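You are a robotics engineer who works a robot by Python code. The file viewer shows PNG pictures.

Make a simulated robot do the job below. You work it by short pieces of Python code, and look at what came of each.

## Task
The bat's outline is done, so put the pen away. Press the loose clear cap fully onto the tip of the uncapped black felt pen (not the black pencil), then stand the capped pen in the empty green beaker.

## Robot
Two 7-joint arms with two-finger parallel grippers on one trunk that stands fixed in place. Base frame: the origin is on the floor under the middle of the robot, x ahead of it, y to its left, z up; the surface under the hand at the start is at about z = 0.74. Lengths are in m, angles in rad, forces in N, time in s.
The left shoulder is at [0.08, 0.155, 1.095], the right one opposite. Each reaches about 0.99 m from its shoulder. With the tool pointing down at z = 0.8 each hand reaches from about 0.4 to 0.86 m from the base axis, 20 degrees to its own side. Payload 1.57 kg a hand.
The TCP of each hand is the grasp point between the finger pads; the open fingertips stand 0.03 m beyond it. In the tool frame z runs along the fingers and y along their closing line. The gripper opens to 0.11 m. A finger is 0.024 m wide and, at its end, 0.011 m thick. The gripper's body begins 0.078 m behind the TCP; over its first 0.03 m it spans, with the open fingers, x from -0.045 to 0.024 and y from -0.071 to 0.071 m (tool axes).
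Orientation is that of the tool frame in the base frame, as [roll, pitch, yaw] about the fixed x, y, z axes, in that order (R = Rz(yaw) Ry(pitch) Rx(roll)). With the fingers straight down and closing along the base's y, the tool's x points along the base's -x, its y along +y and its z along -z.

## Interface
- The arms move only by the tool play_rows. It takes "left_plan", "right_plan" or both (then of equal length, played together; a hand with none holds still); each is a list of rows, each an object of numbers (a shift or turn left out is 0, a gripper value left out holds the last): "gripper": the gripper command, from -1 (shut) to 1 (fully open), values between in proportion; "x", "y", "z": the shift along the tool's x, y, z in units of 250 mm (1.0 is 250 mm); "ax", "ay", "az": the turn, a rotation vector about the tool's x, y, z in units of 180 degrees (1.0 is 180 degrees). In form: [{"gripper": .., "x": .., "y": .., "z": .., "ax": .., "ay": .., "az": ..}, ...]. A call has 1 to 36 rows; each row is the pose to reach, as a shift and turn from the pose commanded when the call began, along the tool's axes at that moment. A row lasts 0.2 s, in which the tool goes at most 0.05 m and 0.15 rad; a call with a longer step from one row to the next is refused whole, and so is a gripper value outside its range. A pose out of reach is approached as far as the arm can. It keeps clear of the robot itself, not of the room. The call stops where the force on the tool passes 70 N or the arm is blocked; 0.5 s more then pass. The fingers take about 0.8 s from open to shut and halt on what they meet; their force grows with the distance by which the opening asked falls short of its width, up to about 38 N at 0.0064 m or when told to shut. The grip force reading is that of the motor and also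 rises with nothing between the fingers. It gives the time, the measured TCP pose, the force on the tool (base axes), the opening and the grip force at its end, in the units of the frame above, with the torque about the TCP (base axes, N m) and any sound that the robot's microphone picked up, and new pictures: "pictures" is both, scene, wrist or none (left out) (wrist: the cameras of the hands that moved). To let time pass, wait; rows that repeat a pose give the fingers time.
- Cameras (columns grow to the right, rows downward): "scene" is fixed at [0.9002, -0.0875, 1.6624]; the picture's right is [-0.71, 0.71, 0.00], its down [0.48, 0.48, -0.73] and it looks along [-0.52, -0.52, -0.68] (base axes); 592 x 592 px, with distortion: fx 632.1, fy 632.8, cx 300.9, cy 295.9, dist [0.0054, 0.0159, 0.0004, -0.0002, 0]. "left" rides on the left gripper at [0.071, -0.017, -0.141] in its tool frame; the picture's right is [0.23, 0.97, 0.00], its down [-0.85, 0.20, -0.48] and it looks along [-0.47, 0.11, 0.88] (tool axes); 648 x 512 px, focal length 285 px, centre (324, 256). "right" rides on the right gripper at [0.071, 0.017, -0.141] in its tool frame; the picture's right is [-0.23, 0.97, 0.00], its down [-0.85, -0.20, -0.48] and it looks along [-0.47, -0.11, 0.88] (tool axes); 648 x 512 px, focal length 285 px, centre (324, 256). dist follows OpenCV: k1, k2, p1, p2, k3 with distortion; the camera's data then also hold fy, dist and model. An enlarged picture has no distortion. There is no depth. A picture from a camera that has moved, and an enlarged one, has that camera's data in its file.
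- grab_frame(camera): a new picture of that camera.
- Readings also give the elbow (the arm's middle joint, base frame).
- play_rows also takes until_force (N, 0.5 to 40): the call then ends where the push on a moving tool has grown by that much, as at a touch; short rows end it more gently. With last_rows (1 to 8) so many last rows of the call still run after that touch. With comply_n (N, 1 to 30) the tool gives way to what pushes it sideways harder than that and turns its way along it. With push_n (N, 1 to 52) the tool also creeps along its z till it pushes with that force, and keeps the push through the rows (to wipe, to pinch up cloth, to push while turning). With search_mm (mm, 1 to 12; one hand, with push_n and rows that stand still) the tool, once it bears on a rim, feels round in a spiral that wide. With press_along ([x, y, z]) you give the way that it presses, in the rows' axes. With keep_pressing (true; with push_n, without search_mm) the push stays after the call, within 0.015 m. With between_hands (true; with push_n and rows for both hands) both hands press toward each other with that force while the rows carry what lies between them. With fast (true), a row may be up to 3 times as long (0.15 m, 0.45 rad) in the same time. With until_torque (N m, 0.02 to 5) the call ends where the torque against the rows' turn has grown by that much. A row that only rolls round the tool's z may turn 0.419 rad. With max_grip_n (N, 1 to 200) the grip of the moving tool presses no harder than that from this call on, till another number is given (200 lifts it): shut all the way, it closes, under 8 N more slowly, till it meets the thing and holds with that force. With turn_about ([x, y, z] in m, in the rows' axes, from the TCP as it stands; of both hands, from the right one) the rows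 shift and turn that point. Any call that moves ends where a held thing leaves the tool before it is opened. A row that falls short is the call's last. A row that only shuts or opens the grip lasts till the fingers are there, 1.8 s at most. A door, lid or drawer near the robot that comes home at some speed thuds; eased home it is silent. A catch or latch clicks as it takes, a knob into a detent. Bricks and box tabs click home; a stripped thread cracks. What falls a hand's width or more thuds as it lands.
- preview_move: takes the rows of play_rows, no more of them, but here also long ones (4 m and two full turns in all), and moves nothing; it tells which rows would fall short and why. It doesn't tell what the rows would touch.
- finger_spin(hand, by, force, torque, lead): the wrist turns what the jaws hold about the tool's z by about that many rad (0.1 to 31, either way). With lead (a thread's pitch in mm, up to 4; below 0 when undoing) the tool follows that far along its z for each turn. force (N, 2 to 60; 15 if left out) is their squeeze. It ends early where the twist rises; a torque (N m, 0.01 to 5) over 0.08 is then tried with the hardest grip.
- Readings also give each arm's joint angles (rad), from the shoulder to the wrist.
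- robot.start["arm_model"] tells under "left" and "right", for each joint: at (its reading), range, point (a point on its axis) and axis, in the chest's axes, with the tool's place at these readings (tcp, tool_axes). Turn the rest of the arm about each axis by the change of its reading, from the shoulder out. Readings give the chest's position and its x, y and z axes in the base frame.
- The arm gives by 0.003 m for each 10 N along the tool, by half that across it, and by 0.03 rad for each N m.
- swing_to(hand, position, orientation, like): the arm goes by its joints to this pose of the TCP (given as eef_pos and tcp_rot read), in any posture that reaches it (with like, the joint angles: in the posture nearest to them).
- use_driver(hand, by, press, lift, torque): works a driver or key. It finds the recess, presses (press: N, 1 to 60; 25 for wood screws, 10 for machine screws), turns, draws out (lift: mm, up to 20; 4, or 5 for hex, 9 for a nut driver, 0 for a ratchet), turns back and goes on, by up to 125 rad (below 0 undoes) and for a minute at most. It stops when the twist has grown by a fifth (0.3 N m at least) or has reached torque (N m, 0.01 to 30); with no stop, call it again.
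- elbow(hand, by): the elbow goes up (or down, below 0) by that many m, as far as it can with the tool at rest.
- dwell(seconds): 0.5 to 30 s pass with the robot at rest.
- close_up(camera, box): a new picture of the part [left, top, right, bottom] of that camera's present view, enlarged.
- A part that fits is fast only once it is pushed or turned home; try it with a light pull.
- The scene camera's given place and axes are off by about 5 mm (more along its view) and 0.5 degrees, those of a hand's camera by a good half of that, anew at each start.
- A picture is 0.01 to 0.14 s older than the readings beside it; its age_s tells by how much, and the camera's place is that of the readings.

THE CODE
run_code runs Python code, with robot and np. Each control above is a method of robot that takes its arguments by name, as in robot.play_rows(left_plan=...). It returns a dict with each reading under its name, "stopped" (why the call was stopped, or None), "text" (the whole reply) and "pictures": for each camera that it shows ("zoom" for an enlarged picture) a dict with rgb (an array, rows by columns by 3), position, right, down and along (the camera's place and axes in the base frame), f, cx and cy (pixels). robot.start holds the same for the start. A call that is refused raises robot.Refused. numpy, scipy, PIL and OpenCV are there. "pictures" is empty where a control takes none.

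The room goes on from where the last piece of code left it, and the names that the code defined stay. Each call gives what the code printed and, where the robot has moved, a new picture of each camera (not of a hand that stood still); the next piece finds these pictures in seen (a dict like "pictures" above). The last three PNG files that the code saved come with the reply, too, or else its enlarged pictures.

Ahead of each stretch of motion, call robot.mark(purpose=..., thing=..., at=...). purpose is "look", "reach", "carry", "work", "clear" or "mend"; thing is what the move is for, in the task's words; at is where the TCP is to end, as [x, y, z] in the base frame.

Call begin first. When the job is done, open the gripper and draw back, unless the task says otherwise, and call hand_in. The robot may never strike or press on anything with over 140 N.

Request:
begin()

```text
The code runs in /workdir/runs/start0.
time_s: 0.0
left_eef_pos: [0.6125, -0.108, 1.1224]
left_tcp_rot: [-3.141, -0.001, -3.142]
left_ft_force: [-0.2, -0.4, -0.8]
left_wrist_torque: [0.01, 0.02, -0.03]
left_gripper_width: 0.1101
left_grip_force: 0.0
left_joint angles: [-0.49, 0.637, 0.044, 1.23, -0.168, 1.356, 0.571]
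left_elbow: [0.3116, 0.0758, 1.4023]
right_eef_pos: [0.0908, -0.5978, 1.0851]
right_tcp_rot: [3.14, -0.002, 3.141]
right_ft_force: [1.4, 0.9, 0.1]
right_wrist_torque: [0.01, 0.0, 0.01]
right_gripper_width: 0.1102
right_grip_force: 0.1
right_joint angles: [1.55, 0.056, -0.002, 1.878, -0.002, 1.047, -1.552]
right_elbow: [0.0806, -0.277, 1.4694]
chest position: [0.0818, -0.0023, 1.0945]
chest axes: [[1.0, 0.0002, -0.0023], [-0.0002, 1.0, 0.0014], [0.0023, -0.0014, 1.0]]
at 0 s; pictures: scene, right, left
```

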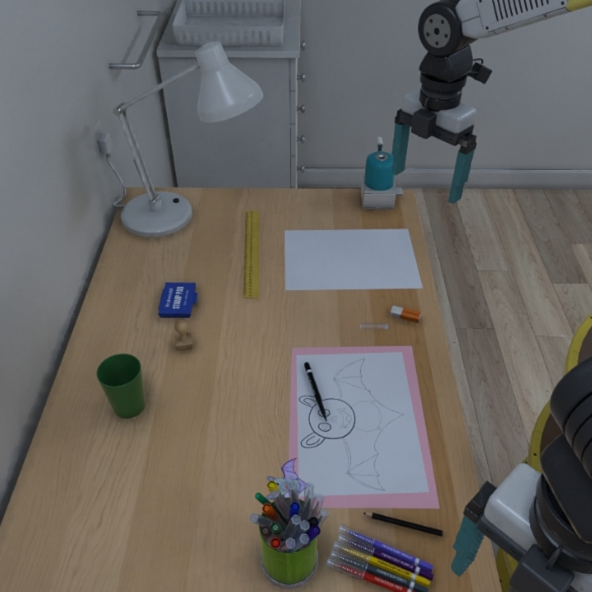

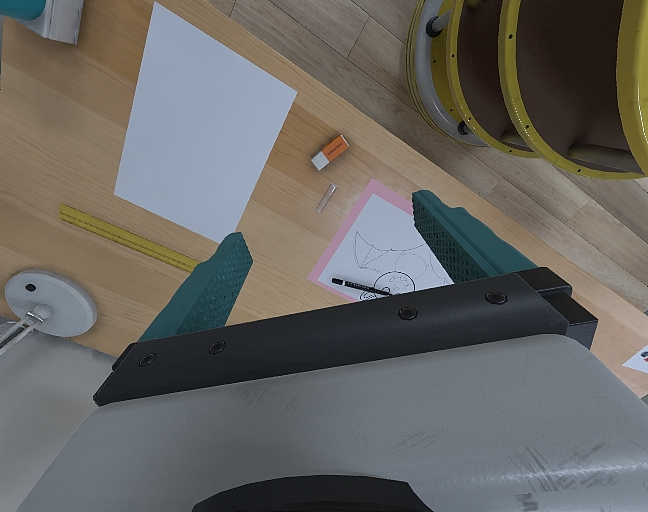

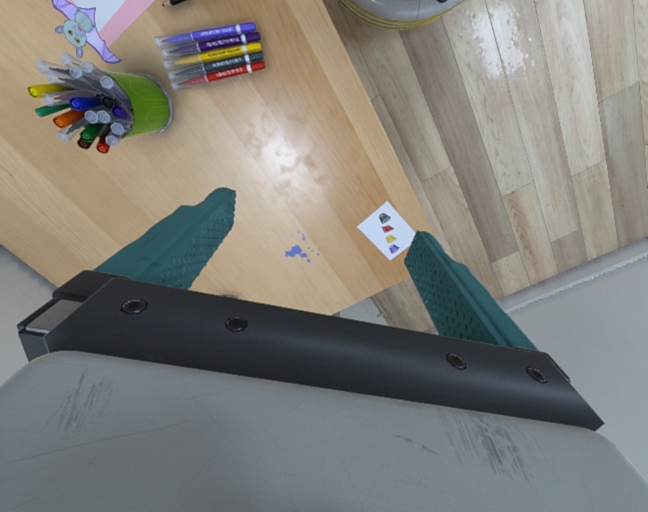

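```python
import json
print({k:v for k,v in robot.start.items() if k not in('pictures',)})
for k,v in robot.start['pictures'].items():
    print(k,{a:b for a,b in v.items() if a!='rgb'})
z1=robot.close_up(camera='scene',box=[275,340,375,440])
z2=robot.close_up(camera='scene',box=[340,280,440,380])
z3=robot.close_up(camera='right',box=[280,140,388,226])
print(z1['text'])
print({a:b for a,b in z1['pictures']['zoom'].items() if a!='rgb'})
```

```text
{'stopped': None, 'text': 'time_s: 0.0\nleft_eef_pos: [0.6125, -0.108, 1.1224]\nleft_tcp_rot: [-3.141, -0.001, -3.142]\nleft_ft_force: [-0.2, -0.4, -0.8]\nleft_wrist_torque: [0.01, 0.02, -0.03]\nleft_gripper_width: 0.1101\nleft_grip_force: 0.0\nleft_joint angles: [-0.49, 0.637, 0.044, 1.23, -0.168, 1.356, 0.571]\nleft_elbow: [0.3116, 0.0758, 1.4023]\nright_eef_pos: [0.0908, -0.5978, 1.0851]\nright_tcp_rot: [3.14, -0.002, 3.141]\nright_ft_force: [1.4, 0.9, 0.1]\nright_wrist_torque: [0.01, 0.0, 0.01]\nright_gripper_width: 0.1102\nright_grip_force: 0.1\nright_joint angles: [1.55, 0.056, -0.002, 1.878, -0.002, 1.047, -1.552]\nright_elbow: [0.0806, -0.277, 1.4694]\nchest position: [0.0818, -0.0023, 1.0945]\nchest axes: [[1.0, 0.0002, -0.0023], [-0.0002, 1.0, 0.0014], [0.0023, -0.0014, 1.0]]', 'time_s': 0.0, 'left_eef_pos': [0.6125, -0.108, 1.1224], 'left_tcp_rot': [-3.141, -0.001, -3.142], 'left_ft_force': [-0.2, -0.4, -0.8], 'left_wrist_torque': [0.01, 0.02, -0.03], 'left_gripper_width': 0.1101, 'left_grip_force': 0.0, 'left_joint angles': [-0.49, 0.637, 0.044, 1.23, -0.168, 1.356, 0.571], 'left_elbow': [0.3116, 0.0758, 1.4023], 'right_eef_pos': [0.0908, -0.5978, 1.0851], 'right_tcp_rot': [3.14, -0.002, 3.141], 'right_ft_force': [1.4, 0.9, 0.1], 'right_wrist_torque': [0.01, 0.0, 0.01], 'right_gripper_width': 0.1102, 'right_grip_force':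 0.1, 'right_joint angles': [1.55, 0.056, -0.002, 1.878, -0.002, 1.047, -1.552], 'right_elbow': [0.0806, -0.277, 1.4694], 'chest position': [0.0818, -0.0023, 1.0945], 'chest axes': [[1.0, 0.0002, -0.0023], [-0.0002, 1.0, 0.0014], [0.0023, -0.0014, 1.0]], 'arm_model': {'left': {'at': [-0.49079, 0.63757, 0.04363, 1.23063, -0.16825, 1.3556, 0.56985], 'range': [[-2.25147, 2.25147], [-1.46608, 2.05949], [-2.56563, 2.56563], [0.03491, 2.56563], [-2.86234, 2.86234], [-2.00713, 2.00713], [-3.00197, 3.00197]], 'point': [[-0.0022, 0.1325, -0.148], [-0.0026, 0.1566, 0.0001], [0.059, 0.1392, 0.0988], [0.2291, 0.0791, 0.3093], [0.3309, 0.0215, 0.3232], [0.5257, -0.1032, 0.2739], [0.5261, -0.1033, 0.2039]], 'axis': [[-0.0023, 0.1607, 0.987], [0.4717, 0.8705, -0.1407], [-0.5231, 0.1478, -0.8394], [0.5022, 0.8492, -0.1634], [-0.8237, 0.5273, 0.2086], [0.5392, 0.8422, 0.0004], [-0.0045, 0.0024, 1.0]], 'slides': [False, False, False, False, False, False, False], 'tcp': [0.5268, -0.1037, 0.0309], 'tool_axes': [[-1.0, -0.0005, -0.0045], [-0.0005, 1.0, -0.0024], [0.0045, -0.0024, -1.0]]}, 'right': {'at': [1.55038, 0.0562, -0.00175, 1.8785, -0.00192, 1.0465, -1.55142], 'range': [[-2.25147, 2.25147], [-1.46608, 2.05949], [-2.56563, 2.56563], [0.03491, 2.56563], [-2.86234, 2.86234], [-2.00713, 2.00713], [-3.00197, 3.00197]], 'point': [[-0.0022, -0.1297, -0.1476], [-0.0026, -0.1534, 0.0005], [-0.0027, -0.1785, 0.1155], [-0.0023, -0.2746, 0.3755], [0.0, -0.3903, 0.3534], [0.0044, -0.5952, 0.2354], [0.0046, -0.5953, 0.1654]], 'axis': [[0.0023, 0.1579, -0.9874], [0.9998, 0.0201, 0.0056], [-0.0011, -0.2131, 0.977], [0.9998, 0.0185, 0.0052], [0.0186, -0.8664, -0.499], [0.9998, 0.0194, 0.0036], [0.0036, -0.0018, -1.0]], 'slides': [False, False, False, False, False, False, False], 'tcp': [0.0053, -0.5956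, -0.0076], 'tool_axes': [[-1.0, -0.0001, -0.0036], [-0.0001, 1.0, -0.0018], [0.0036, -0.0018, -1.0]]}}}
scene {'position': array([ 0.9002, -0.0875,  1.6624]), 'right': array([-0.7054,  0.7088,  0.    ]), 'down': array([ 0.4823,  0.4801, -0.7327]), 'along': array([-0.5193, -0.5169, -0.6805]), 'f': 632.1, 'cx': 300.9, 'cy': 295.9, 'fy': 632.8, 'dist': array([ 0.0054,  0.0159,  0.0004, -0.0002,  0.    ]), 'model': 'radial', 'age_s': 0.016}
right {'position': array([ 0.0192, -0.582 ,  1.2262]), 'right': array([2.264e-01, 9.740e-01, 7.000e-04]), 'down': array([ 0.8554, -0.1992,  0.4783]), 'along': array([ 0.466 , -0.1076, -0.8782]), 'f': 285.3, 'cx': 324.0, 'cy': 256.0, 'age_s': 0.018}
left {'position': array([ 0.5414, -0.1234,  1.2642]), 'right': array([-2.276e-01,  9.738e-01,  7.000e-04]), 'down': array([0.8551, 0.1995, 0.4786]), 'along': array([ 0.4659,  0.1094, -0.8781]), 'f': 285.3, 'cx': 324.0, 'cy': 256.0, 'age_s': 0.031}
5.92 times; it has an f, cx and cy of its own
{'position': array([ 0.9002, -0.0875,  1.6624]), 'right': array([-0.7054,  0.7088,  0.    ]), 'down': array([ 0.4823,  0.4801, -0.7327]), 'along': array([-0.5193, -0.5169, -0.6805]), 'f': 3741.6, 'cx': 153.1, 'cy': -260.3, 'age_s': 0.016}
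at 0 s; pictures: 002_zoom.png, 003_zoom.png, 004_zoom.png
```

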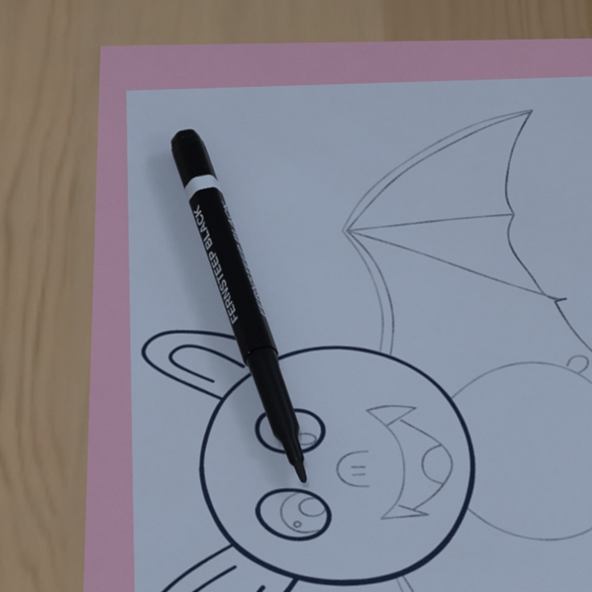

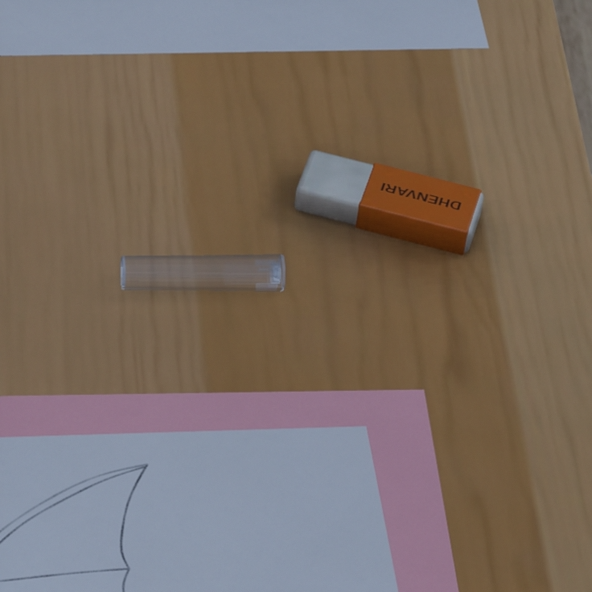

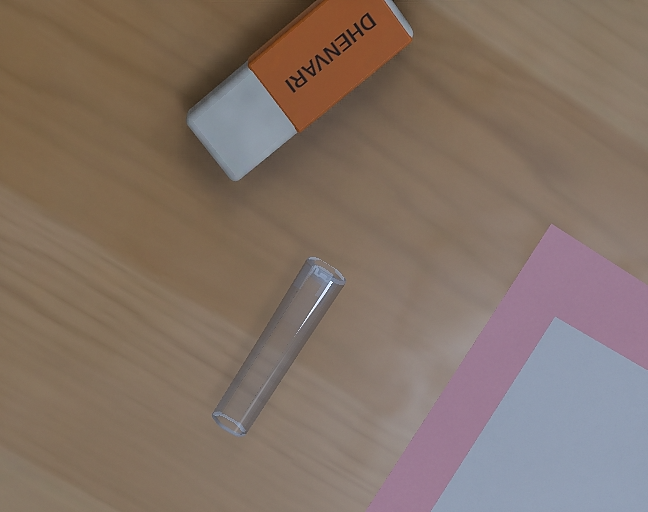

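```python
import cv2
from PIL import Image
from scipy.spatial.transform import Rotation as Rot
def ray(p,u,v):
    x=(u-p['cx'])/p['f']; y=(v-p['cy'])/p.get('fy',p['f'])
    if 'dist' in p:
        K=np.array([[p['f'],0,p['cx']],[0,p.get('fy',p['f']),p['cy']],[0,0,1.]])
        x,y=cv2.undistortPoints(np.array([[[u,v]]],float),K,np.array(p['dist']))[0,0]
    d=np.array(p['along'])+x*np.array(p['right'])+y*np.array(p['down'])
    return np.array(p['position']),d/np.linalg.norm(d)
def onz(p,u,v,z):
    o,d=ray(p,u,v); return o+d*(z-o[2])/d[2]
def tri(*obs):
    A=np.zeros((3,3));b=np.zeros(3);rs=[ray(*o) for o in obs]
    for o,d in rs:
        M=np.eye(3)-np.outer(d,d);A+=M;b+=M@o
    X=np.linalg.solve(A,b)
    return X,[float(np.linalg.norm(np.cross(X-o,d))) for o,d in rs]
def proj(p,X):
    d=np.array(X)-p['position'];z=d@p['along']
    return np.array([p['cx']+p['f']*(d@p['right'])/z,p['cy']+p.get('fy',p['f'])*(d@p['down'])/z])
np.set_printoptions(precision=4,suppress=True)
Z=lambda r:r['pictures']['zoom']
s_pen,s_cap,r_cap=Z(z1),Z(z2),Z(z3)
print('pink corner',tri((s_cap,424,390),(r_cap,552,224)))
print('white corner',tri((s_cap,366,426),(r_cap,556,317)))
print('cap end A',tri((s_cap,283,273),(r_cap,327,270)))
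print('cap end B',tri((s_cap,122,273),(r_cap,229,424)))
za=robot.close_up(camera='right',box=[303,177,351,215])
zb=robot.close_up(camera='scene',box=[355,308,393,346])
zc=robot.close_up(camera='right',box=[315,245,423,331])
```

```text
pink corner (array([ 0.148 , -0.5287,  0.744 ]), [0.0001812495814370903, 0.0001812495814371172])
white corner (array([ 0.1746, -0.5318,  0.7446]), [0.0004772814569766156, 0.0004772814569765317])
cap end A (array([ 0.1444, -0.5927,  0.7508]), [1.801007843536426e-05, 1.801007843513133e-05])
cap end B (array([ 0.1827, -0.6309,  0.7506]), [0.0007231849067257071, 0.0007231849067256462])
at 0 s; pictures: 005_zoom.png, 006_zoom.png, 007_zoom.png
```

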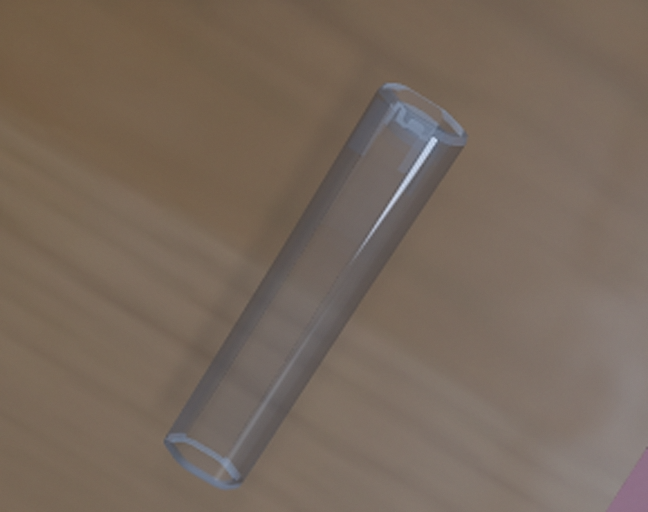

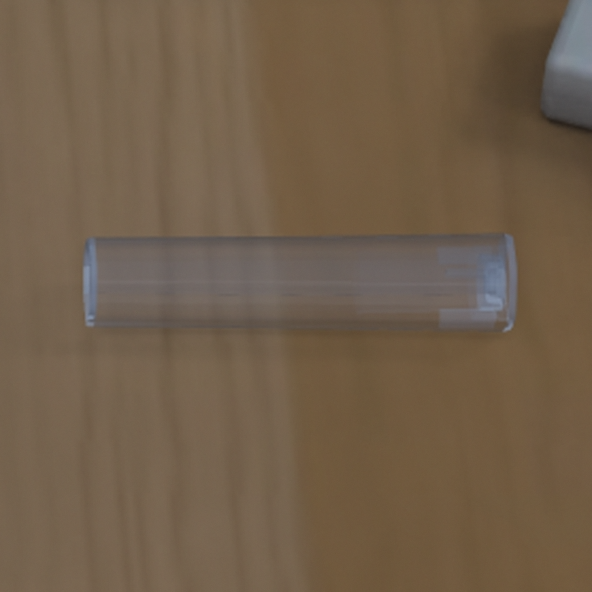

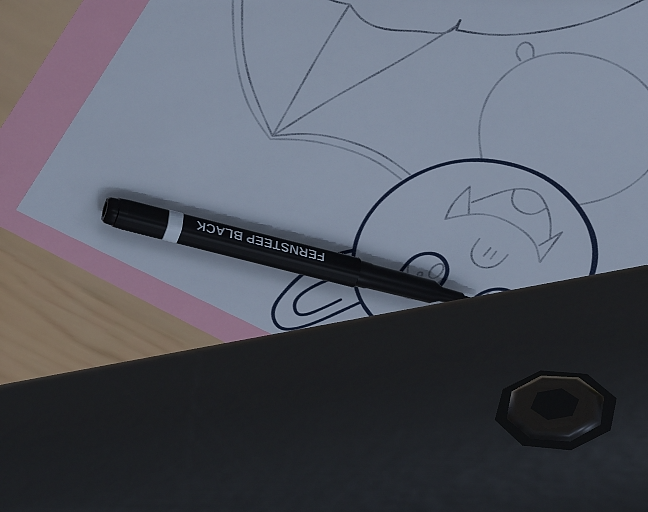

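```python
r_pen=Z(zc)
print('pen butt',tri((s_pen,184,134),(r_pen,107,210)))
print('pen band',tri((s_pen,202,187),(r_pen,173,226)))
print('pen shoulder',tri((s_pen,261,355),(r_pen,359,272)))
print('white corner',tri((s_pen,126,91),(r_pen,17,209)))
print('wing',tri((s_pen,346,232),(r_pen,273,136)))
for n,uv in dict(butt=(184,134),band=(202,187),sh=(261,355),neck=(288,435),cone=(297,458),tip=(305,481)).items():
    print(n,onz(s_pen,*uv,0.750))
zd=robot.close_up(camera='scene',box=[75,335,175,435])
ze=robot.close_up(camera='scene',box=[320,490,420,590])
zf=robot.close_up(camera='left',box=[145,0,275,103])
```

```text
pen butt (array([ 0.3297, -0.6383,  0.7516]), [0.002473746659644229, 0.0024737466596443255])
pen band (array([ 0.3413, -0.6184,  0.7515]), [0.0028493796877028356, 0.0028493796877028404])
pen shoulder (array([ 0.3752, -0.5602,  0.7501]), [0.00281668634485326, 0.0028166863448533946])
white corner (array([ 0.3263, -0.6685,  0.7456]), [0.0023635549635210723, 0.002363554963520906])
wing (array([ 0.318 , -0.5788,  0.7442]), [0.001758105314301366, 0.0017581053143014417])
butt [ 0.3291 -0.642   0.75  ]
band [ 0.3409 -0.6223  0.75  ]
sh [ 0.3758 -0.5631  0.75  ]
neck [ 0.3917 -0.5368  0.75  ]
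cone [ 0.3959 -0.5291  0.75  ]
tip [ 0.4003 -0.5218  0.75  ]
at 0 s; pictures: 008_zoom.png, 009_zoom.png, 010_zoom.png
```

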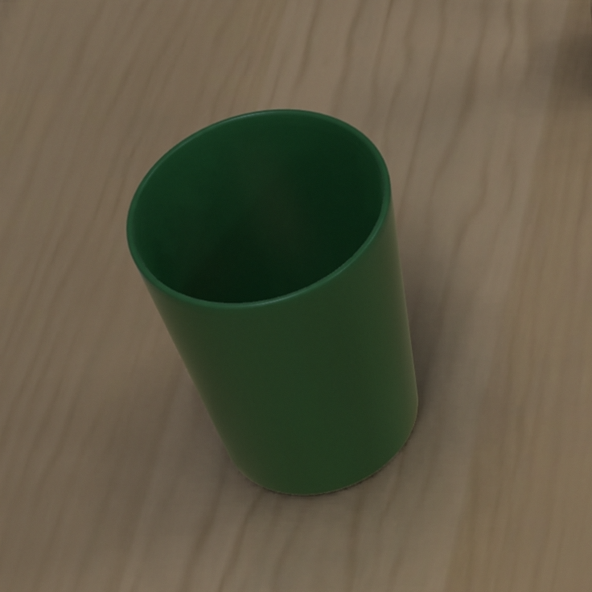

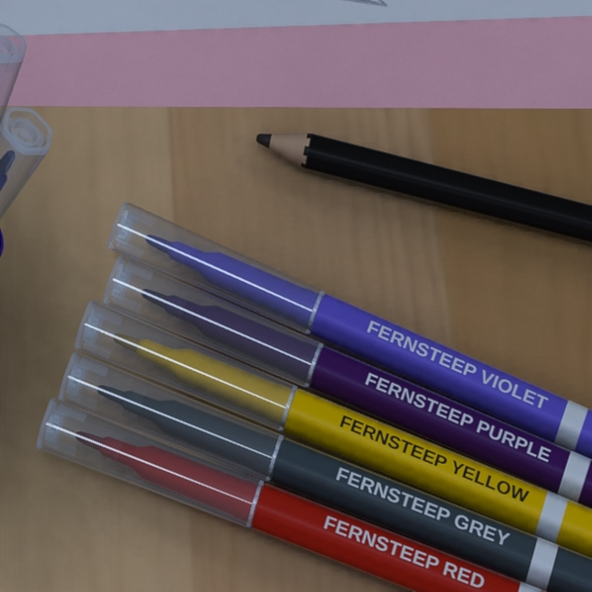

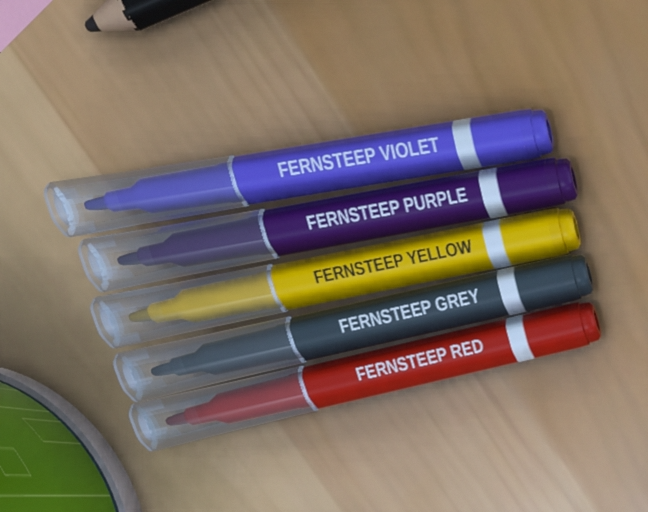

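```python
from scipy.optimize import least_squares
s_bk=Z(zd)
rim=[(127,228),(140,180),(185,137),(240,113),(285,109),(340,120),(380,155),(392,195),(380,235),(340,275),(290,299),(230,310),(175,300),(140,268)]
bot=[(240,470),(270,491),(310,496),(350,487),(390,462),(413,430),(418,400)]
def res(p):
    x,y,h,r1,r0=p
    return [np.linalg.norm(onz(s_bk,*q,0.744+h)[:2]-[x,y])-r1 for q in rim]+[np.linalg.norm(onz(s_bk,*q,0.745)[:2]-[x,y])-r0 for q in bot]
f=least_squares(res,[0.6,-0.75,0.1,0.035,0.03]);print(f.x,np.abs(f.fun).max())
def Rm(rpy): return Rot.from_euler('xyz',rpy).as_matrix()
def row(p0,R0,p,R,g=None):
    d=R0.T@(np.array(p)-p0)/0.25; a=Rot.from_matrix(R0.T@R).as_rotvec()/np.pi
    r=dict(x=d[0],y=d[1],z=d[2],ax=a[0],ay=a[1],az=a[2])
    if g is not None: r['gripper']=g
    return {k:float(v) for k,v in r.items()}
def pose(r,h): return np.array(r[h+'_eef_pos']),Rm(r[h+'_tcp_rot'])
def unit(v): v=np.array(v,float); return v/np.linalg.norm(v)
def frame(x,z):
    z=unit(z);x=unit(np.array(x)-z*(np.array(x)@z));return np.column_stack([x,np.cross(z,x),z])
st=robot.start
pL,RL=pose(st,'left');pR,RR=pose(st,'right')
butt=np.array([0.3293,-0.6405,0.750]);tip=np.array([0.400,-0.5205,0.750]);dp=unit(tip-butt)
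G=butt+dp*0.06
for sgn in(1,-1):
  for tilt in(0,20,30,40,50):
    t=np.radians(tilt)
    z=np.array([0,0,-1.])*np.cos(t)-dp*np.sin(t)
    R=frame(sgn*dp,z)
    try:
        r=robot.preview_move(left_plan=[row(pL,RL,G-z*0.1,R),row(pL,RL,G-z*0.02,R)])
        print(sgn,tilt,r['text'])
    except robot.Refused as e: print(sgn,tilt,'ref',e)
```

```text
[ 0.6223 -0.7982  0.0995  0.0373  0.0284] 0.0008668430884781614
1 0 left hand would fall short: row 1, 2 (row 1: the arm is stretched; short by 0.084 m and 0.297 rad; no clear posture reaches the last pose from here; it does with the tool turned by [-0.506, -0.14, 0.0] rad about the base axes)
1 20 left hand would fall short: row 2 (row 2: the arm is stretched; short by 0.011 m and 0.0 rad; another posture of the arm reaches the last pose)
1 30 every row is in reach
1 40 every row is in reach
1 50 every row is in reach
-1 0 left hand would fall short: row 1, 2 (row 1: the arm is stretched; short by 0.083 m and 0.14 rad; no clear posture reaches the last pose from here; it does with the tool turned by [-0.506, -0.14, 0.0] rad about the base axes)
-1 20 every row is in reach
-1 30 every row is in reach
-1 40 every row is in reach
-1 50 every row is in reach
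at 0 s; pictures: scene
```

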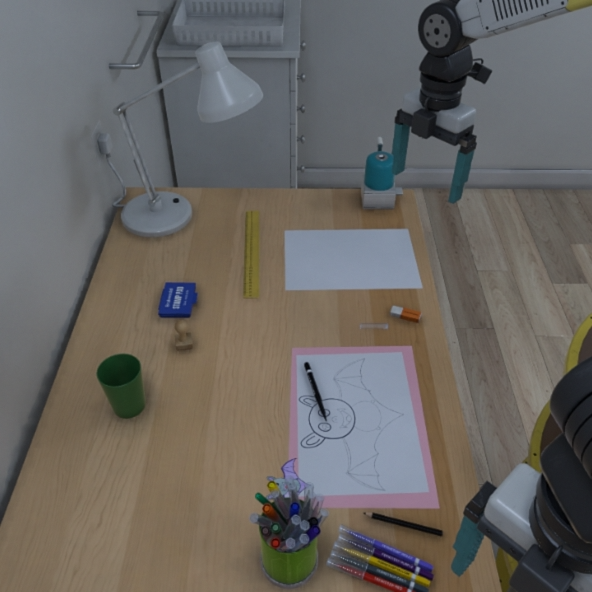

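```python
zg=robot.close_up(camera='scene',box=[380,110,480,210])
zh=robot.close_up(camera='scene',box=[420,490,520,590])
zi=robot.close_up(camera='right',box=[130,220,290,346])
for p,(P,R) in ((Z(zg),(pR,RR)),(Z(zh),(pL,RL)),(Z(zi),(pR,RR))):
    print([ (x,y,proj(p,P+R@[x,y,0.03]).round()) for x in(-.012,.012) for y in(-.055,.055)])
```

```text
[(-0.012, -0.055, array([ 73., 394.])), (-0.012, 0.055, array([376., 542.])), (0.012, -0.055, array([123., 364.])), (0.012, 0.055, array([425., 508.]))]
[(-0.012, -0.055, array([222., 487.])), (-0.012, 0.055, array([ 894., 1054.])), (0.012, -0.055, array([311., 377.])), (0.012, 0.055, array([977., 919.]))]
[(-0.012, -0.055, array([491., 168.])), (-0.012, 0.055, array([1142.,   33.])), (0.012, -0.055, array([440.,  42.])), (0.012, 0.055, array([1129., -110.]))]
at 0 s; pictures: 022_zoom.png, 023_zoom.png, 024_zoom.png
```

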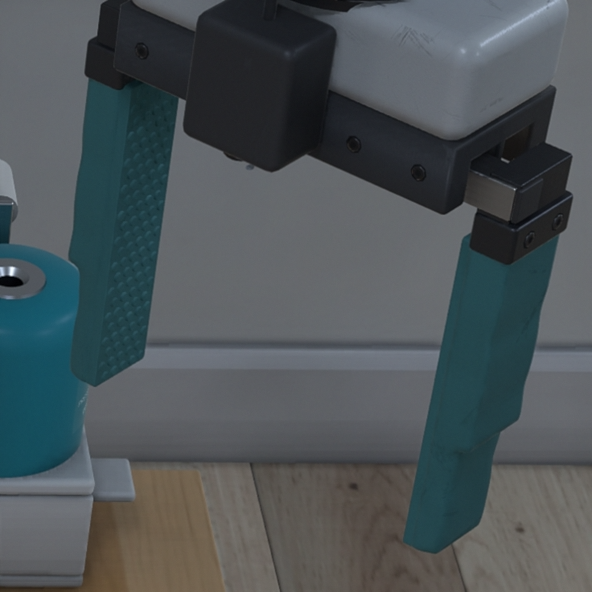

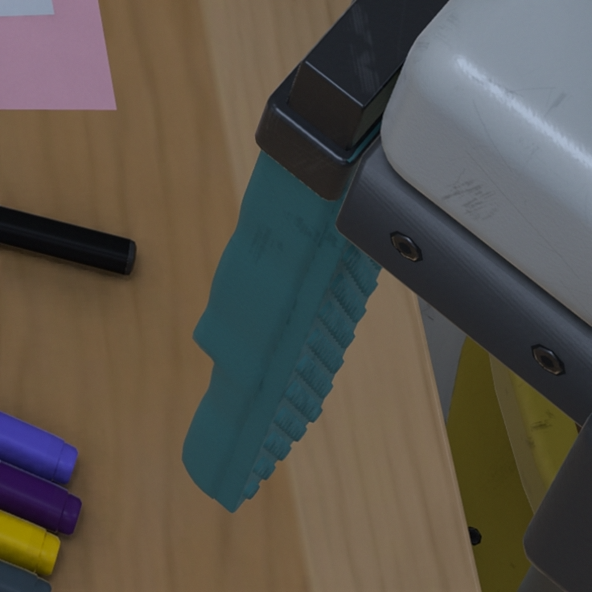

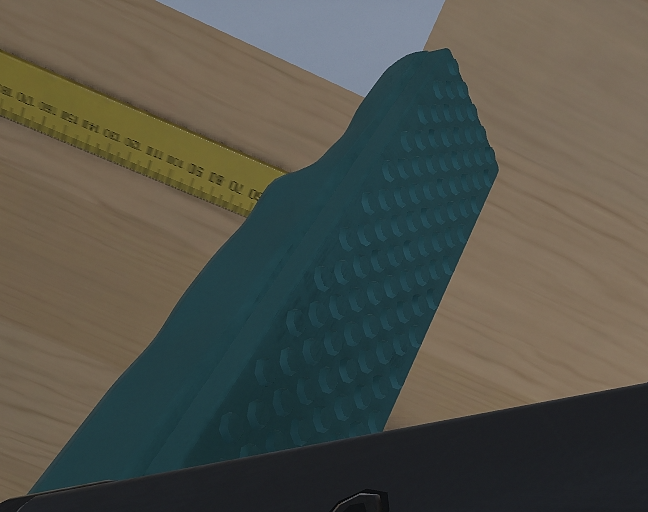

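```python
AM=st['arm_model'];CP=np.array(st['chest position']);CA=np.array(st['chest axes']).T
def fk(h,q):
    m=AM[h];R=np.eye(3);t=np.zeros(3);pts=[];axs=[]
    for i in range(7):
        a=unit(m['axis'][i]);p=np.array(m['point'][i])
        pts.append(CA@(R@p+t)+CP);axs.append(CA@R@a)
        Ri=cv2.Rodrigues(a*(q[i]-m['at'][i]))[0]
        t=R@(p-Ri@p)+t;R=R@Ri
    return CA@(R@np.array(m['tcp'])+t)+CP,CA@R@np.array(m['tool_axes']).T,np.array(pts),np.array(axs)
def ik(h,p,R,q,it=30):
    q=np.array(q,float);rg=np.array(AM[h]['range'])
    for _ in range(it):
        P,Q,pts,axs=fk(h,q)
        e=np.r_[p-P,0.3*Rot.from_matrix(R@Q.T).as_rotvec()]
        if np.linalg.norm(e)<2e-4:break
        J=np.vstack([np.cross(axs,P-pts).T,0.3*axs.T])
        dq=J.T@np.linalg.solve(J@J.T+1e-4*np.eye(6),e)
        q=np.clip(q+dq*min(1,0.3/np.abs(dq).max()),rg[:,0]+.03,rg[:,1]-.03)
    return q,np.linalg.norm(e)
def interp(p0,R0,p1,R1,s):
    return p0+(p1-p0)*s,Rot.from_rotvec(Rot.from_matrix(R1@R0.T).as_rotvec()*s).as_matrix()@R0
def track(h,q,poses):
    out=[]
    for p,R in poses:
        p0,R0,_,_=fk(h,q);em=0
        for s in np.linspace(0,1,13)[1:]:
            q,e=ik(h,*interp(p0,R0,p,R,s),q);em=max(em,e)
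        out.append((q.copy(),e,em))
    return out
qL0=st['left_joint angles'];qR0=st['right_joint angles']
D=np.array([0,0,-1.]);rad=np.radians
capA=np.array([0.1444,-0.5927,0.750]);capB=np.array([0.1827,-0.6309,0.750]);dc=unit(capB-capA);capC=(capA+capB)/2
az=lambda a:np.array([np.cos(rad(a)),np.sin(rad(a)),0])
BK=np.array([0.622,-0.798,0.744])
tl=rad(22);tr=rad(20)
for sL in (1,-1):
    RLg=frame(sL*dp,D*np.cos(tl)-dp*np.sin(tl))
    for M,yl in (((0.45,-0.55,0.88),-70),((0.45,-0.55,0.88),-100),((0.5,-0.45,0.9),-120)):
        RLm=frame(-sL*D,az(yl)*np.cos(tl)+D*np.sin(tl))
        print('L',sL,M,yl,'turn',np.degrees(Rot.from_matrix(RLg@RL.T).magnitude()).round(),np.degrees(Rot.from_matrix(RLm@RLg.T).magnitude()).round())
        for q,e,em in track('left',qL0,[(G-RLg[:,2]*0.025,RLg),(np.array(M),RLm)]): print('   ',q.round(2),round(e,4),round(em,4),fk('left',q)[2][3],fk('left',q)[2][5])
for sR in (1,-1):
    RRg=frame(sR*dc,D*np.cos(tr)+dc*np.sin(tr))
    for M,yr,yb in (((0.45,-0.55,0.97),20,-30),((0.45,-0.55,0.97),-10,-30),((0.5,-0.45,1.0),-30,-45)):
        RRm=frame(sR*D,az(yr)*np.cos(tr)+D*np.sin(tr));RRb=frame(sR*D,az(yb)*np.cos(tr)+D*np.sin(tr))
        print('R',sR,M,yr)
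        q0=list(qR0)
        if sR==1:q0[6]=2.5
        for q,e,em in track('right',q0,[(capC-RRg[:,2]*0.025,RRg),(np.array(M),RRm),(BK+[0,0,0.25],RRb),(BK+[0,0,0.13],RRb)]): print('   ',q.round(2),round(e,4),round(em,4),fk('right',q)[2][3],fk('right',q)[2][5])
sc=st['pictures']['scene'];lf=st['pictures']['left']
print('pen cup',onz(sc,290,565,0.744),tri((sc,273,486),(lf,35,90)),tri((sc,295,508),(lf,78,103)))
print('stamp',onz(sc,183,342,0.75),'pad',onz(sc,178,300,0.76),'lamp',onz(sc,157,216,0.75),'sharpener',onz(sc,379,200,0.75))
```

```text
L 1 (0.45, -0.55, 0.88) -70 turn 122.0 145.0
    [-0.98  1.71  0.69  0.37 -0.48  1.07 -0.98] 0.0001 0.0001 [ 0.2743 -0.1867  1.0642] [ 0.4105 -0.5023  0.9985]
    [-1.74  1.79 -1.29  1.54 -0.24 -0.98 -1.63] 0.0 0.0002 [ 0.0501 -0.2371  1.0606] [ 0.3729 -0.3382  0.9709]
L 1 (0.45, -0.55, 0.88) -100 turn 122.0 166.0
    [-0.98  1.71  0.69  0.37 -0.48  1.07 -0.98] 0.0001 0.0001 [ 0.2743 -0.1867  1.0642] [ 0.4105 -0.5023  0.9985]
    [-1.16  1.39 -0.57  1.25 -0.99 -1.11 -2.25] 0.0 0.0001 [ 0.2545 -0.186   1.1882] [ 0.4891 -0.328   0.9709]
L 1 (0.5, -0.45, 0.9) -120 turn 122.0 180.0
    [-0.98  1.71  0.69  0.37 -0.48  1.07 -0.98] 0.0001 0.0001 [ 0.2743 -0.1867  1.0642] [ 0.4105 -0.5023  0.9985]
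    [-0.22  2.03  2.27  1.1  -1.46  1.28 -2.97] 0.3541 0.3541 [0.4265 0.0236 0.9623] [ 0.6261 -0.2346  1.0886]
L -1 (0.45, -0.55, 0.88) -70 turn 63.0 145.0
    [-1.09  1.67  0.02  0.36  0.27  1.06  2.01] 0.0001 0.0002 [ 0.2589 -0.1957  1.0724] [ 0.4106 -0.5022  0.9985]
    [-1.52  1.41 -0.77  1.54 -0.34 -0.84  0.91] 0.0 0.0001 [ 0.127  -0.2244  1.1924] [ 0.3729 -0.3383  0.971 ]
L -1 (0.45, -0.55, 0.88) -100 turn 63.0 166.0
    [-1.09  1.67  0.02  0.36  0.27  1.06  2.01] 0.0001 0.0002 [ 0.2589 -0.1957  1.0724] [ 0.4106 -0.5022  0.9985]
    [-0.55  1.37  0.51  1.25 -1.78 -0.45  0.72] 0.0 0.0002 [ 0.403  -0.056   1.1736] [ 0.4891 -0.3281  0.971 ]
L -1 (0.5, -0.45, 0.9) -120 turn 63.0 180.0
    [-1.09  1.67  0.02  0.36  0.27  1.06  2.01] 0.0001 0.0002 [ 0.2589 -0.1957  1.0724] [ 0.4106 -0.5022  0.9985]
    [-0.12  1.89  1.65  1.04 -0.88  1.   -1.24] 0.0 0.0002 [0.4445 0.0521 0.9883] [ 0.6126 -0.2549  0.9912]
R 1 (0.45, -0.55, 0.97) 20
    [ 1.93  0.7   0.48  2.21  0.36 -0.12  1.93] 0.0 0.0 [-0.0009 -0.464   1.3269] [ 0.0987 -0.5471  1.0019]
    [ 0.73  0.76 -0.71  1.88  1.61  1.62  2.97] 0.1916 0.1916 [ 0.2792 -0.4084  1.3218] [ 0.2353 -0.628   1.0529]
    [1.4  0.98 0.75 1.33 2.48 0.2  2.97] 0.0001 0.1045 [ 0.163  -0.5139  1.2362] [ 0.4242 -0.6839  1.077 ]
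    [1.37 1.19 0.71 1.25 2.42 0.32 2.93] 0.0001 0.0001 [ 0.1773 -0.5328  1.1539] [ 0.4242 -0.6837  0.957 ]
R 1 (0.45, -0.55, 0.97) -10
    [ 1.93  0.7   0.48  2.21  0.36 -0.12  1.93] 0.0 0.0 [-0.0009 -0.464   1.3269] [ 0.0987 -0.5471  1.0019]
    [1.94 0.74 0.93 2.27 2.1  0.58 2.97] 0.0002 0.0476 [ 0.0068 -0.4685  1.3233] [ 0.2251 -0.5104  1.053 ]
    [1.4  0.98 0.75 1.33 2.48 0.2  2.97] 0.0001 0.0002 [ 0.163  -0.5139  1.2362] [ 0.4242 -0.6839  1.077 ]
    [1.37 1.19 0.71 1.25 2.42 0.32 2.93] 0.0001 0.0001 [ 0.1773 -0.5328  1.1539] [ 0.4242 -0.6837  0.957 ]
R 1 (0.5, -0.45, 1.0) -30
    [ 1.93  0.7   0.48  2.21  0.36 -0.12  1.93] 0.0 0.0 [-0.0009 -0.464   1.3269] [ 0.0987 -0.5471  1.0019]
    [0.95 0.39 0.3  2.54 2.83 1.11 2.89] 0.0867 0.0867 [ 0.1948 -0.352   1.4164] [ 0.3094 -0.3439  1.0858]
    [0.96 0.82 0.1  1.42 2.83 0.43 2.97] 0.0791 0.0791 [ 0.2613 -0.4447  1.2914] [ 0.4594 -0.6357  1.0751]
    [1.   1.05 0.14 1.34 2.83 0.57 2.97] 0.0612 0.0612 [ 0.2774 -0.4767  1.2089] [ 0.4593 -0.6355  0.9556]
R -1 (0.45, -0.55, 0.97) 20
    [ 1.99  0.72  0.57  2.21  0.69 -0.15 -1.57] 0.0 0.0 [-0.0187 -0.4634  1.3207] [ 0.0986 -0.5471  1.0018]
    [ 1.13  0.64 -0.16  1.88  1.41  1.31  0.49] 0.0 0.0002 [ 0.1867 -0.4408  1.3447] [ 0.2355 -0.6281  1.0532]
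    [ 0.92  0.85 -0.12  1.33  2.2   0.55  0.69] 0.0 0.0 [ 0.2693 -0.446   1.2818] [ 0.4242 -0.6839  1.0772]
    [ 0.93  1.07 -0.14  1.25  2.37  0.66  0.52] 0.0001 0.0001 [ 0.2928 -0.4696  1.2007] [ 0.4242 -0.6838  0.9572]
R -1 (0.45, -0.55, 0.97) -10
    [ 1.99  0.72  0.57  2.21  0.69 -0.15 -1.57] 0.0 0.0 [-0.0187 -0.4634  1.3207] [ 0.0986 -0.5471  1.0018]
    [1.37 0.51 0.21 2.27 2.04 0.97 0.13] 0.0 0.0002 [ 0.1329 -0.4231  1.3793] [ 0.2251 -0.5104  1.0532]
    [1.14 0.86 0.26 1.33 2.19 0.4  0.45] 0.0 0.0 [ 0.2221 -0.4765  1.2736] [ 0.4242 -0.6839  1.0772]
    [1.11 1.07 0.19 1.25 2.32 0.53 0.3 ] 0.0001 0.0001 [ 0.247  -0.498   1.1949] [ 0.4242 -0.6838  0.9572]
R -1 (0.5, -0.45, 1.0) -30
    [ 1.99  0.72  0.57  2.21  0.69 -0.15 -1.57] 0.0 0.0 [-0.0187 -0.4634  1.3207] [ 0.0986 -0.5471  1.0018]
    [ 0.92  0.39  0.26  2.54  2.83  1.11 -0.23] 0.0846 0.0846 [ 0.198  -0.348   1.4177] [ 0.3094 -0.3438  1.086 ]
    [ 0.74  0.83 -0.25  1.41  2.83  0.46  0.32] 0.0005 0.0055 [ 0.3041 -0.4108  1.294 ] [ 0.4605 -0.6366  1.0772]
    [ 0.55  1.15 -0.65  1.34  2.83  0.67  0.66] 0.0178 0.0178 [ 0.3827 -0.388   1.191 ] [ 0.4603 -0.6366  0.9571]
pen cup [ 0.62   -0.3888  0.744 ] (array([ 0.6059, -0.434 ,  0.8976]), [0.0035595081489789957, 0.0035595081489790616]) (array([ 0.6082, -0.3899,  0.8982]), [0.003126206376606327, 0.0031262063766062833])
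stamp [ 0.4617 -0.851   0.75  ] pad [ 0.401  -0.9456  0.76  ] lamp [ 0.249  -1.2339  0.75  ] sharpener [-0.1886 -0.892   0.75  ]
at 0 s; pictures: none, as the robot has not moved
```

```python
def bez(P,s):
    P=[np.array(p,float) for p in P]
    while len(P)>1: P=[a+(b-a)*s for a,b in zip(P[:-1],P[1:])]
    return P[0]
sm=lambda s,a=0,b=1:(lambda t:t*t*(3-2*t))(np.clip((s-a)/(b-a),0,1))
def slerp(R0,R1,s): return Rot.from_rotvec(Rot.from_matrix(R1@R0.T).as_rotvec()*s).as_matrix()@R0
def sample(fn,dl=0.04,da=0.13,ramp=3):
    S=np.linspace(0,1,401);ps=[fn(s) for s in S]
    c=np.r_[0,np.cumsum([max(np.linalg.norm(b[0]-a[0])/dl,Rot.from_matrix(b[1]@a[1].T).magnitude()/da,1e-9) for a,b in zip(ps[:-1],ps[1:])])]
    n=2
    while True:
        w=np.array([min(1,(i+1)/(ramp+1),(n-i)/(ramp+1)) for i in range(n)])
        if w.sum()>=c[-1]:break
        n+=1
    return [fn(s) for s in np.interp(np.cumsum(w)/w.sum()*c[-1],c,S)]
def rows(p0,R0,ps): return [row(p0,R0,*q) for q in ps]
gcmd=lambda w:w/0.055-1
ZT=0.743
def graspTCP(corner,R): return np.array(corner)-R@[0.012,0,0.03]
tl=rad(25);tr=rad(15)
RLg=frame(dp,D*np.cos(tl)-dp*np.sin(tl))
cL=butt+dp*0.064;cL[2]=ZT+0.001
pLg=graspTCP(cL,RLg);pLpre=pLg-RLg[:,2]*0.05
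def fnL(s): return bez([pL,pL+[-0.1,-0.2,0],pLpre-RLg[:,2]*0.17,pLpre],s),slerp(RL,RLg,sm(s,0,0.95)),1+(gcmd(0.04)-1)*sm(s,0.3,0.9)
psL=sample(fnL);print(len(psL),pLg,pLpre)
u=az(155);spl=rad(75)
nL=D*np.cos(spl)+az(245)*np.sin(spl)
RLm=frame(u,nL*np.cos(tl)-u*np.sin(tl));Gm=np.array([0.42,-0.55,0.90]);pLm=graspTCP(Gm,RLm)
psL2=sample(lambda s:(bez([pLg,pLg+[0,0.01,0.1],pLm],s),slerp(RLg,RLm,sm(s,0.15,1)),-1))
print(len(psL2))
print(robot.preview_move(left_plan=rows(pL,RL,psL+[(pLg,RLg),(pLg+D*0.005,RLg)]))['text'])
print(robot.preview_move(left_plan=rows(pL,RL,psL[1::2]+[(pLg,RLg)]+psL2[::2]+psL2[-1:])))
o=track('left',qL0,[p[:2] for p in psL]+[(pLg,RLg)]+[p[:2] for p in psL2])
for q,e,em in o[::4]+o[-1:]: print(q.round(2),round(em,4),fk('left',q)[0],fk('left',q)[2][3],fk('left',q)[2][5])
RRg=frame(-dc,D*np.cos(tr)+dc*np.sin(tr));cR=capA+dc*0.012;cR[2]=ZT+0.001;pRg=graspTCP(cR,RRg)
nR=D*np.cos(rad(-12))+az(245)*np.sin(rad(-12))
RRm=frame(u,nR*np.cos(tr)-u*np.sin(tr));pRm=graspTCP(Gm+u*0.07,RRm)
for yb in(-60,-75,-90):
    RRb=frame(-D,az(yb)*np.cos(tr)+D*np.sin(tr));pRb=graspTCP(BK+[0,0,0.138],RRb)
    W=[(pRg,RRg),(pRm+u*0.06,RRm),(pRm,RRm),(pRb-D*0.12,RRb),(pRb,RRb)]
    print(yb,robot.preview_move(right_plan=rows(pR,RR,W))['text'])
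    for q,e,em in track('right',qR0,W): print(q.round(2),round(em,4),fk('right',q)[0],fk('right',q)[2][3],fk('right',q)[2][5])
```

```text
23 [ 0.3627 -0.5838  0.7763] [ 0.3734 -0.5656  0.8216]
20
every row is in reach
{'stopped': None, 'text': 'every row is in reach', 'every row is in reach': '', 'pictures': {}}
[-0.5   0.66  0.05  1.21 -0.17  1.36  0.58] 0.0 [ 0.6081 -0.1167  1.1223] [0.3143 0.0701 1.3996] [ 0.6083 -0.1166  1.3653]
[-0.64  0.69  0.13  1.25 -0.18  1.27  0.56] 0.0 [ 0.5517 -0.2284  1.1054] [0.3007 0.0302 1.3962] [ 0.5461 -0.2145  1.3479]
[-0.68  0.77  0.28  1.28 -0.23  1.08  0.25] 0.0 [ 0.5005 -0.3284  1.0658] [0.3045 0.0001 1.379 ] [ 0.4939 -0.2846  1.3047]
[-0.68  0.9   0.43  1.26 -0.29  0.95 -0.13] 0.0 [ 0.4604 -0.4053  1.0179] [ 0.3247 -0.0294  1.3424] [ 0.4673 -0.3355  1.2505]
[-0.7   1.12  0.57  1.12 -0.37  0.9  -0.56] 0.0 [ 0.4217 -0.4782  0.9535] [ 0.3468 -0.0729  1.2738] [ 0.4531 -0.3925  1.1787]
[-0.82  1.46  0.66  0.78 -0.43  0.94 -0.93] 0.0 [ 0.3802 -0.5539  0.8475] [ 0.3303 -0.1429  1.1573] [ 0.4321 -0.4655  1.0678]
[-0.93  1.65  0.67  0.51 -0.43  0.98 -0.98] 0.0 [ 0.3629 -0.5827  0.7858] [ 0.2935 -0.1763  1.0873] [ 0.4148 -0.4943  1.0061]
[-0.76  1.51  0.73  0.8  -0.32  0.84 -0.79] 0.0 [ 0.3721 -0.5706  0.8409] [ 0.3466 -0.132   1.1372] [ 0.4484 -0.452   1.0389]
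[-0.57  1.48  0.83  1.06 -0.14  0.58 -0.6 ] 0.0 [ 0.3818 -0.5614  0.8627] [ 0.3958 -0.0758  1.1406] [ 0.4692 -0.3946  1.0163]
[-0.38  1.53  0.96  1.3   0.02  0.26 -0.48] 0.0 [ 0.3935 -0.5513  0.8797] [ 0.4322 -0.0195  1.1165] [ 0.4598 -0.3429  0.9856]
[-0.2   1.68  1.16  1.51  0.13 -0.1  -0.4 ] 0.0 [ 0.4118 -0.5364  0.8968] [0.4522 0.0334 1.0558] [ 0.4301 -0.3035  0.9637]
[-0.13  1.73  1.23  1.58  0.15 -0.21 -0.36] 0.0 [ 0.4315 -0.521   0.9083] [0.4562 0.0573 1.0336] [ 0.4284 -0.2848  0.9655]
-60 every row is in reach
[ 1.74  0.65  0.3   2.18  0.54 -0.01 -1.3 ] 0.0 [ 0.1556 -0.6039  0.7761] [ 0.0447 -0.462   1.3403] [ 0.111  -0.5595  1.0108]
[ 1.37  0.25  0.22  2.23  0.45  0.51 -1.1 ] 0.0 [ 0.3028 -0.5027  0.9314] [ 0.1138 -0.3417  1.4405] [ 0.2252 -0.5204  1.161 ]
[ 1.24  0.33  0.19  2.08  0.36  0.54 -0.92] 0.0 [ 0.3572 -0.528   0.9314] [ 0.1388 -0.3634  1.4244] [ 0.2796 -0.5457  1.161 ]
[ 0.44  0.86 -0.54  1.56 -2.81  0.59  0.08] 0.0002 [ 0.606  -0.7702  0.9982] [ 0.3596 -0.3439  1.298 ] [ 0.4885 -0.5669  1.0611]
[ 0.5   1.09 -0.49  1.48 -2.79  0.73  0.13] 0.0001 [ 0.6059 -0.7702  0.8781] [ 0.3896 -0.3685  1.2119] [ 0.4885 -0.5669  0.9411]
-75 every row is in reach
[ 1.74  0.65  0.3   2.18  0.54 -0.01 -1.3 ] 0.0 [ 0.1556 -0.6039  0.7761] [ 0.0447 -0.462   1.3403] [ 0.111  -0.5595  1.0108]
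[ 1.37  0.25  0.22  2.23  0.45  0.51 -1.1 ] 0.0 [ 0.3028 -0.5027  0.9314] [ 0.1138 -0.3417  1.4405] [ 0.2252 -0.5204  1.161 ]
[ 1.24  0.33  0.19  2.08  0.36  0.54 -0.92] 0.0 [ 0.3572 -0.528   0.9314] [ 0.1388 -0.3634  1.4244] [ 0.2796 -0.5457  1.161 ]
[ 0.31  0.96 -0.63  1.43 -2.08  0.54 -0.39] 0.0001 [ 0.6137 -0.767   0.9982] [ 0.395  -0.3106  1.2727] [ 0.5529 -0.5403  1.0611]
[ 0.38  1.18 -0.57  1.34 -2.15  0.64 -0.23] 0.0001 [ 0.6136 -0.767   0.8781] [ 0.4192 -0.3318  1.1884] [ 0.5528 -0.5403  0.9411]
-90 every row is in reach
[ 1.74  0.65  0.3   2.18  0.54 -0.01 -1.3 ] 0.0 [ 0.1556 -0.6039  0.7761] [ 0.0447 -0.462   1.3403] [ 0.111  -0.5595  1.0108]
[ 1.37  0.25  0.22  2.23  0.45  0.51 -1.1 ] 0.0 [ 0.3028 -0.5027  0.9314] [ 0.1138 -0.3417  1.4405] [ 0.2252 -0.5204  1.161 ]
[ 1.24  0.33  0.19  2.08  0.36  0.54 -0.92] 0.0 [ 0.3572 -0.528   0.9314] [ 0.1388 -0.3634  1.4244] [ 0.2796 -0.5457  1.161 ]
[ 0.37  1.03 -0.47  1.17 -1.53  0.78 -0.91] 0.0002 [ 0.622  -0.7659  0.9982] [ 0.4036 -0.3253  1.241 ] [ 0.622  -0.5312  1.0611]
[ 0.41  1.26 -0.48  1.06 -1.57  0.79 -0.75] 0.0001 [ 0.6219 -0.7659  0.8781] [ 0.4248 -0.3357  1.1542] [ 0.6219 -0.5311  0.9411]
at 0 s; pictures: scene
```

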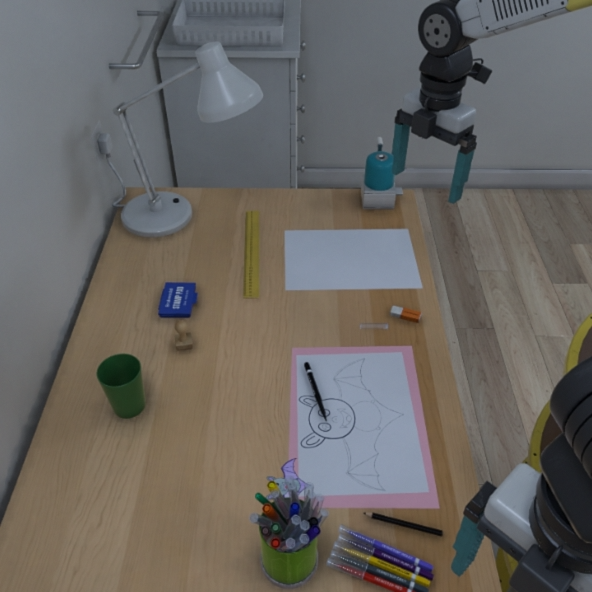

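```python
s_pap=Z(robot.close_up(camera='scene',box=[280,340,450,510]))
r_pap=Z(robot.close_up(camera='right',box=[295,170,470,308]))
l_f1=Z(robot.close_up(camera='left',box=[170,165,278,250]))
l_f2=Z(robot.close_up(camera='left',box=[380,210,488,295]))
r_f1=Z(robot.close_up(camera='right',box=[190,210,298,295]))
r_f2=Z(robot.close_up(camera='right',box=[380,170,488,255]))
robot.mark(purpose='reach',thing='uncapped black felt pen',at=pLg.tolist())
r=robot.play_rows(left_plan=rows(pL,RL,psL));print(r['text'])
rL1=r
print(pLpre,Rot.from_matrix(pose(r,'left')[1]@RLg.T).as_rotvec())
l1=Z(robot.close_up(camera='left',box=[200,40,450,238]))
```

```text
time_s: 5.8
left_eef_pos: [0.3758, -0.5624, 0.8203]
left_tcp_rot: [3.138, 0.436, 1.041]
left_ft_force: [0.1, -0.4, 0.3]
left_wrist_torque: [-0.02, -0.01, 0.02]
left_gripper_width: 0.0403
left_grip_force: 0.0
left_joint angles: [-0.848, 1.504, 0.637, 0.74, -0.421, 0.918, -0.941]
left_elbow: [0.322, -0.1539, 1.1411]
right_eef_pos: [0.0909, -0.5978, 1.0853]
right_tcp_rot: [3.14, -0.002, 3.141]
right_ft_force: [-0.1, -1.2, 0.2]
right_wrist_torque: [0.02, -0.03, 0.02]
right_gripper_width: 0.1102
right_grip_force: 0.1
right_joint angles: [1.548, 0.052, -0.002, 1.88, -0.003, 1.047, -1.548]
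right_elbow: [0.0804, -0.2773, 1.4694]
left joints allow a turn about the tool's z of: [2.269, -4.363]
chest position: [0.0823, -0.0029, 1.0943]
chest axes: [[1.0, 0.0, -0.0021], [0.0, 1.0, 0.0024], [0.0021, -0.0024, 1.0]]
[ 0.3734 -0.5656  0.8216] [-0.0014 -0.003   0.0041]
at 6 s; pictures: scene, left, 035_zoom.png, 036_zoom.png, 038_zoom.png
```

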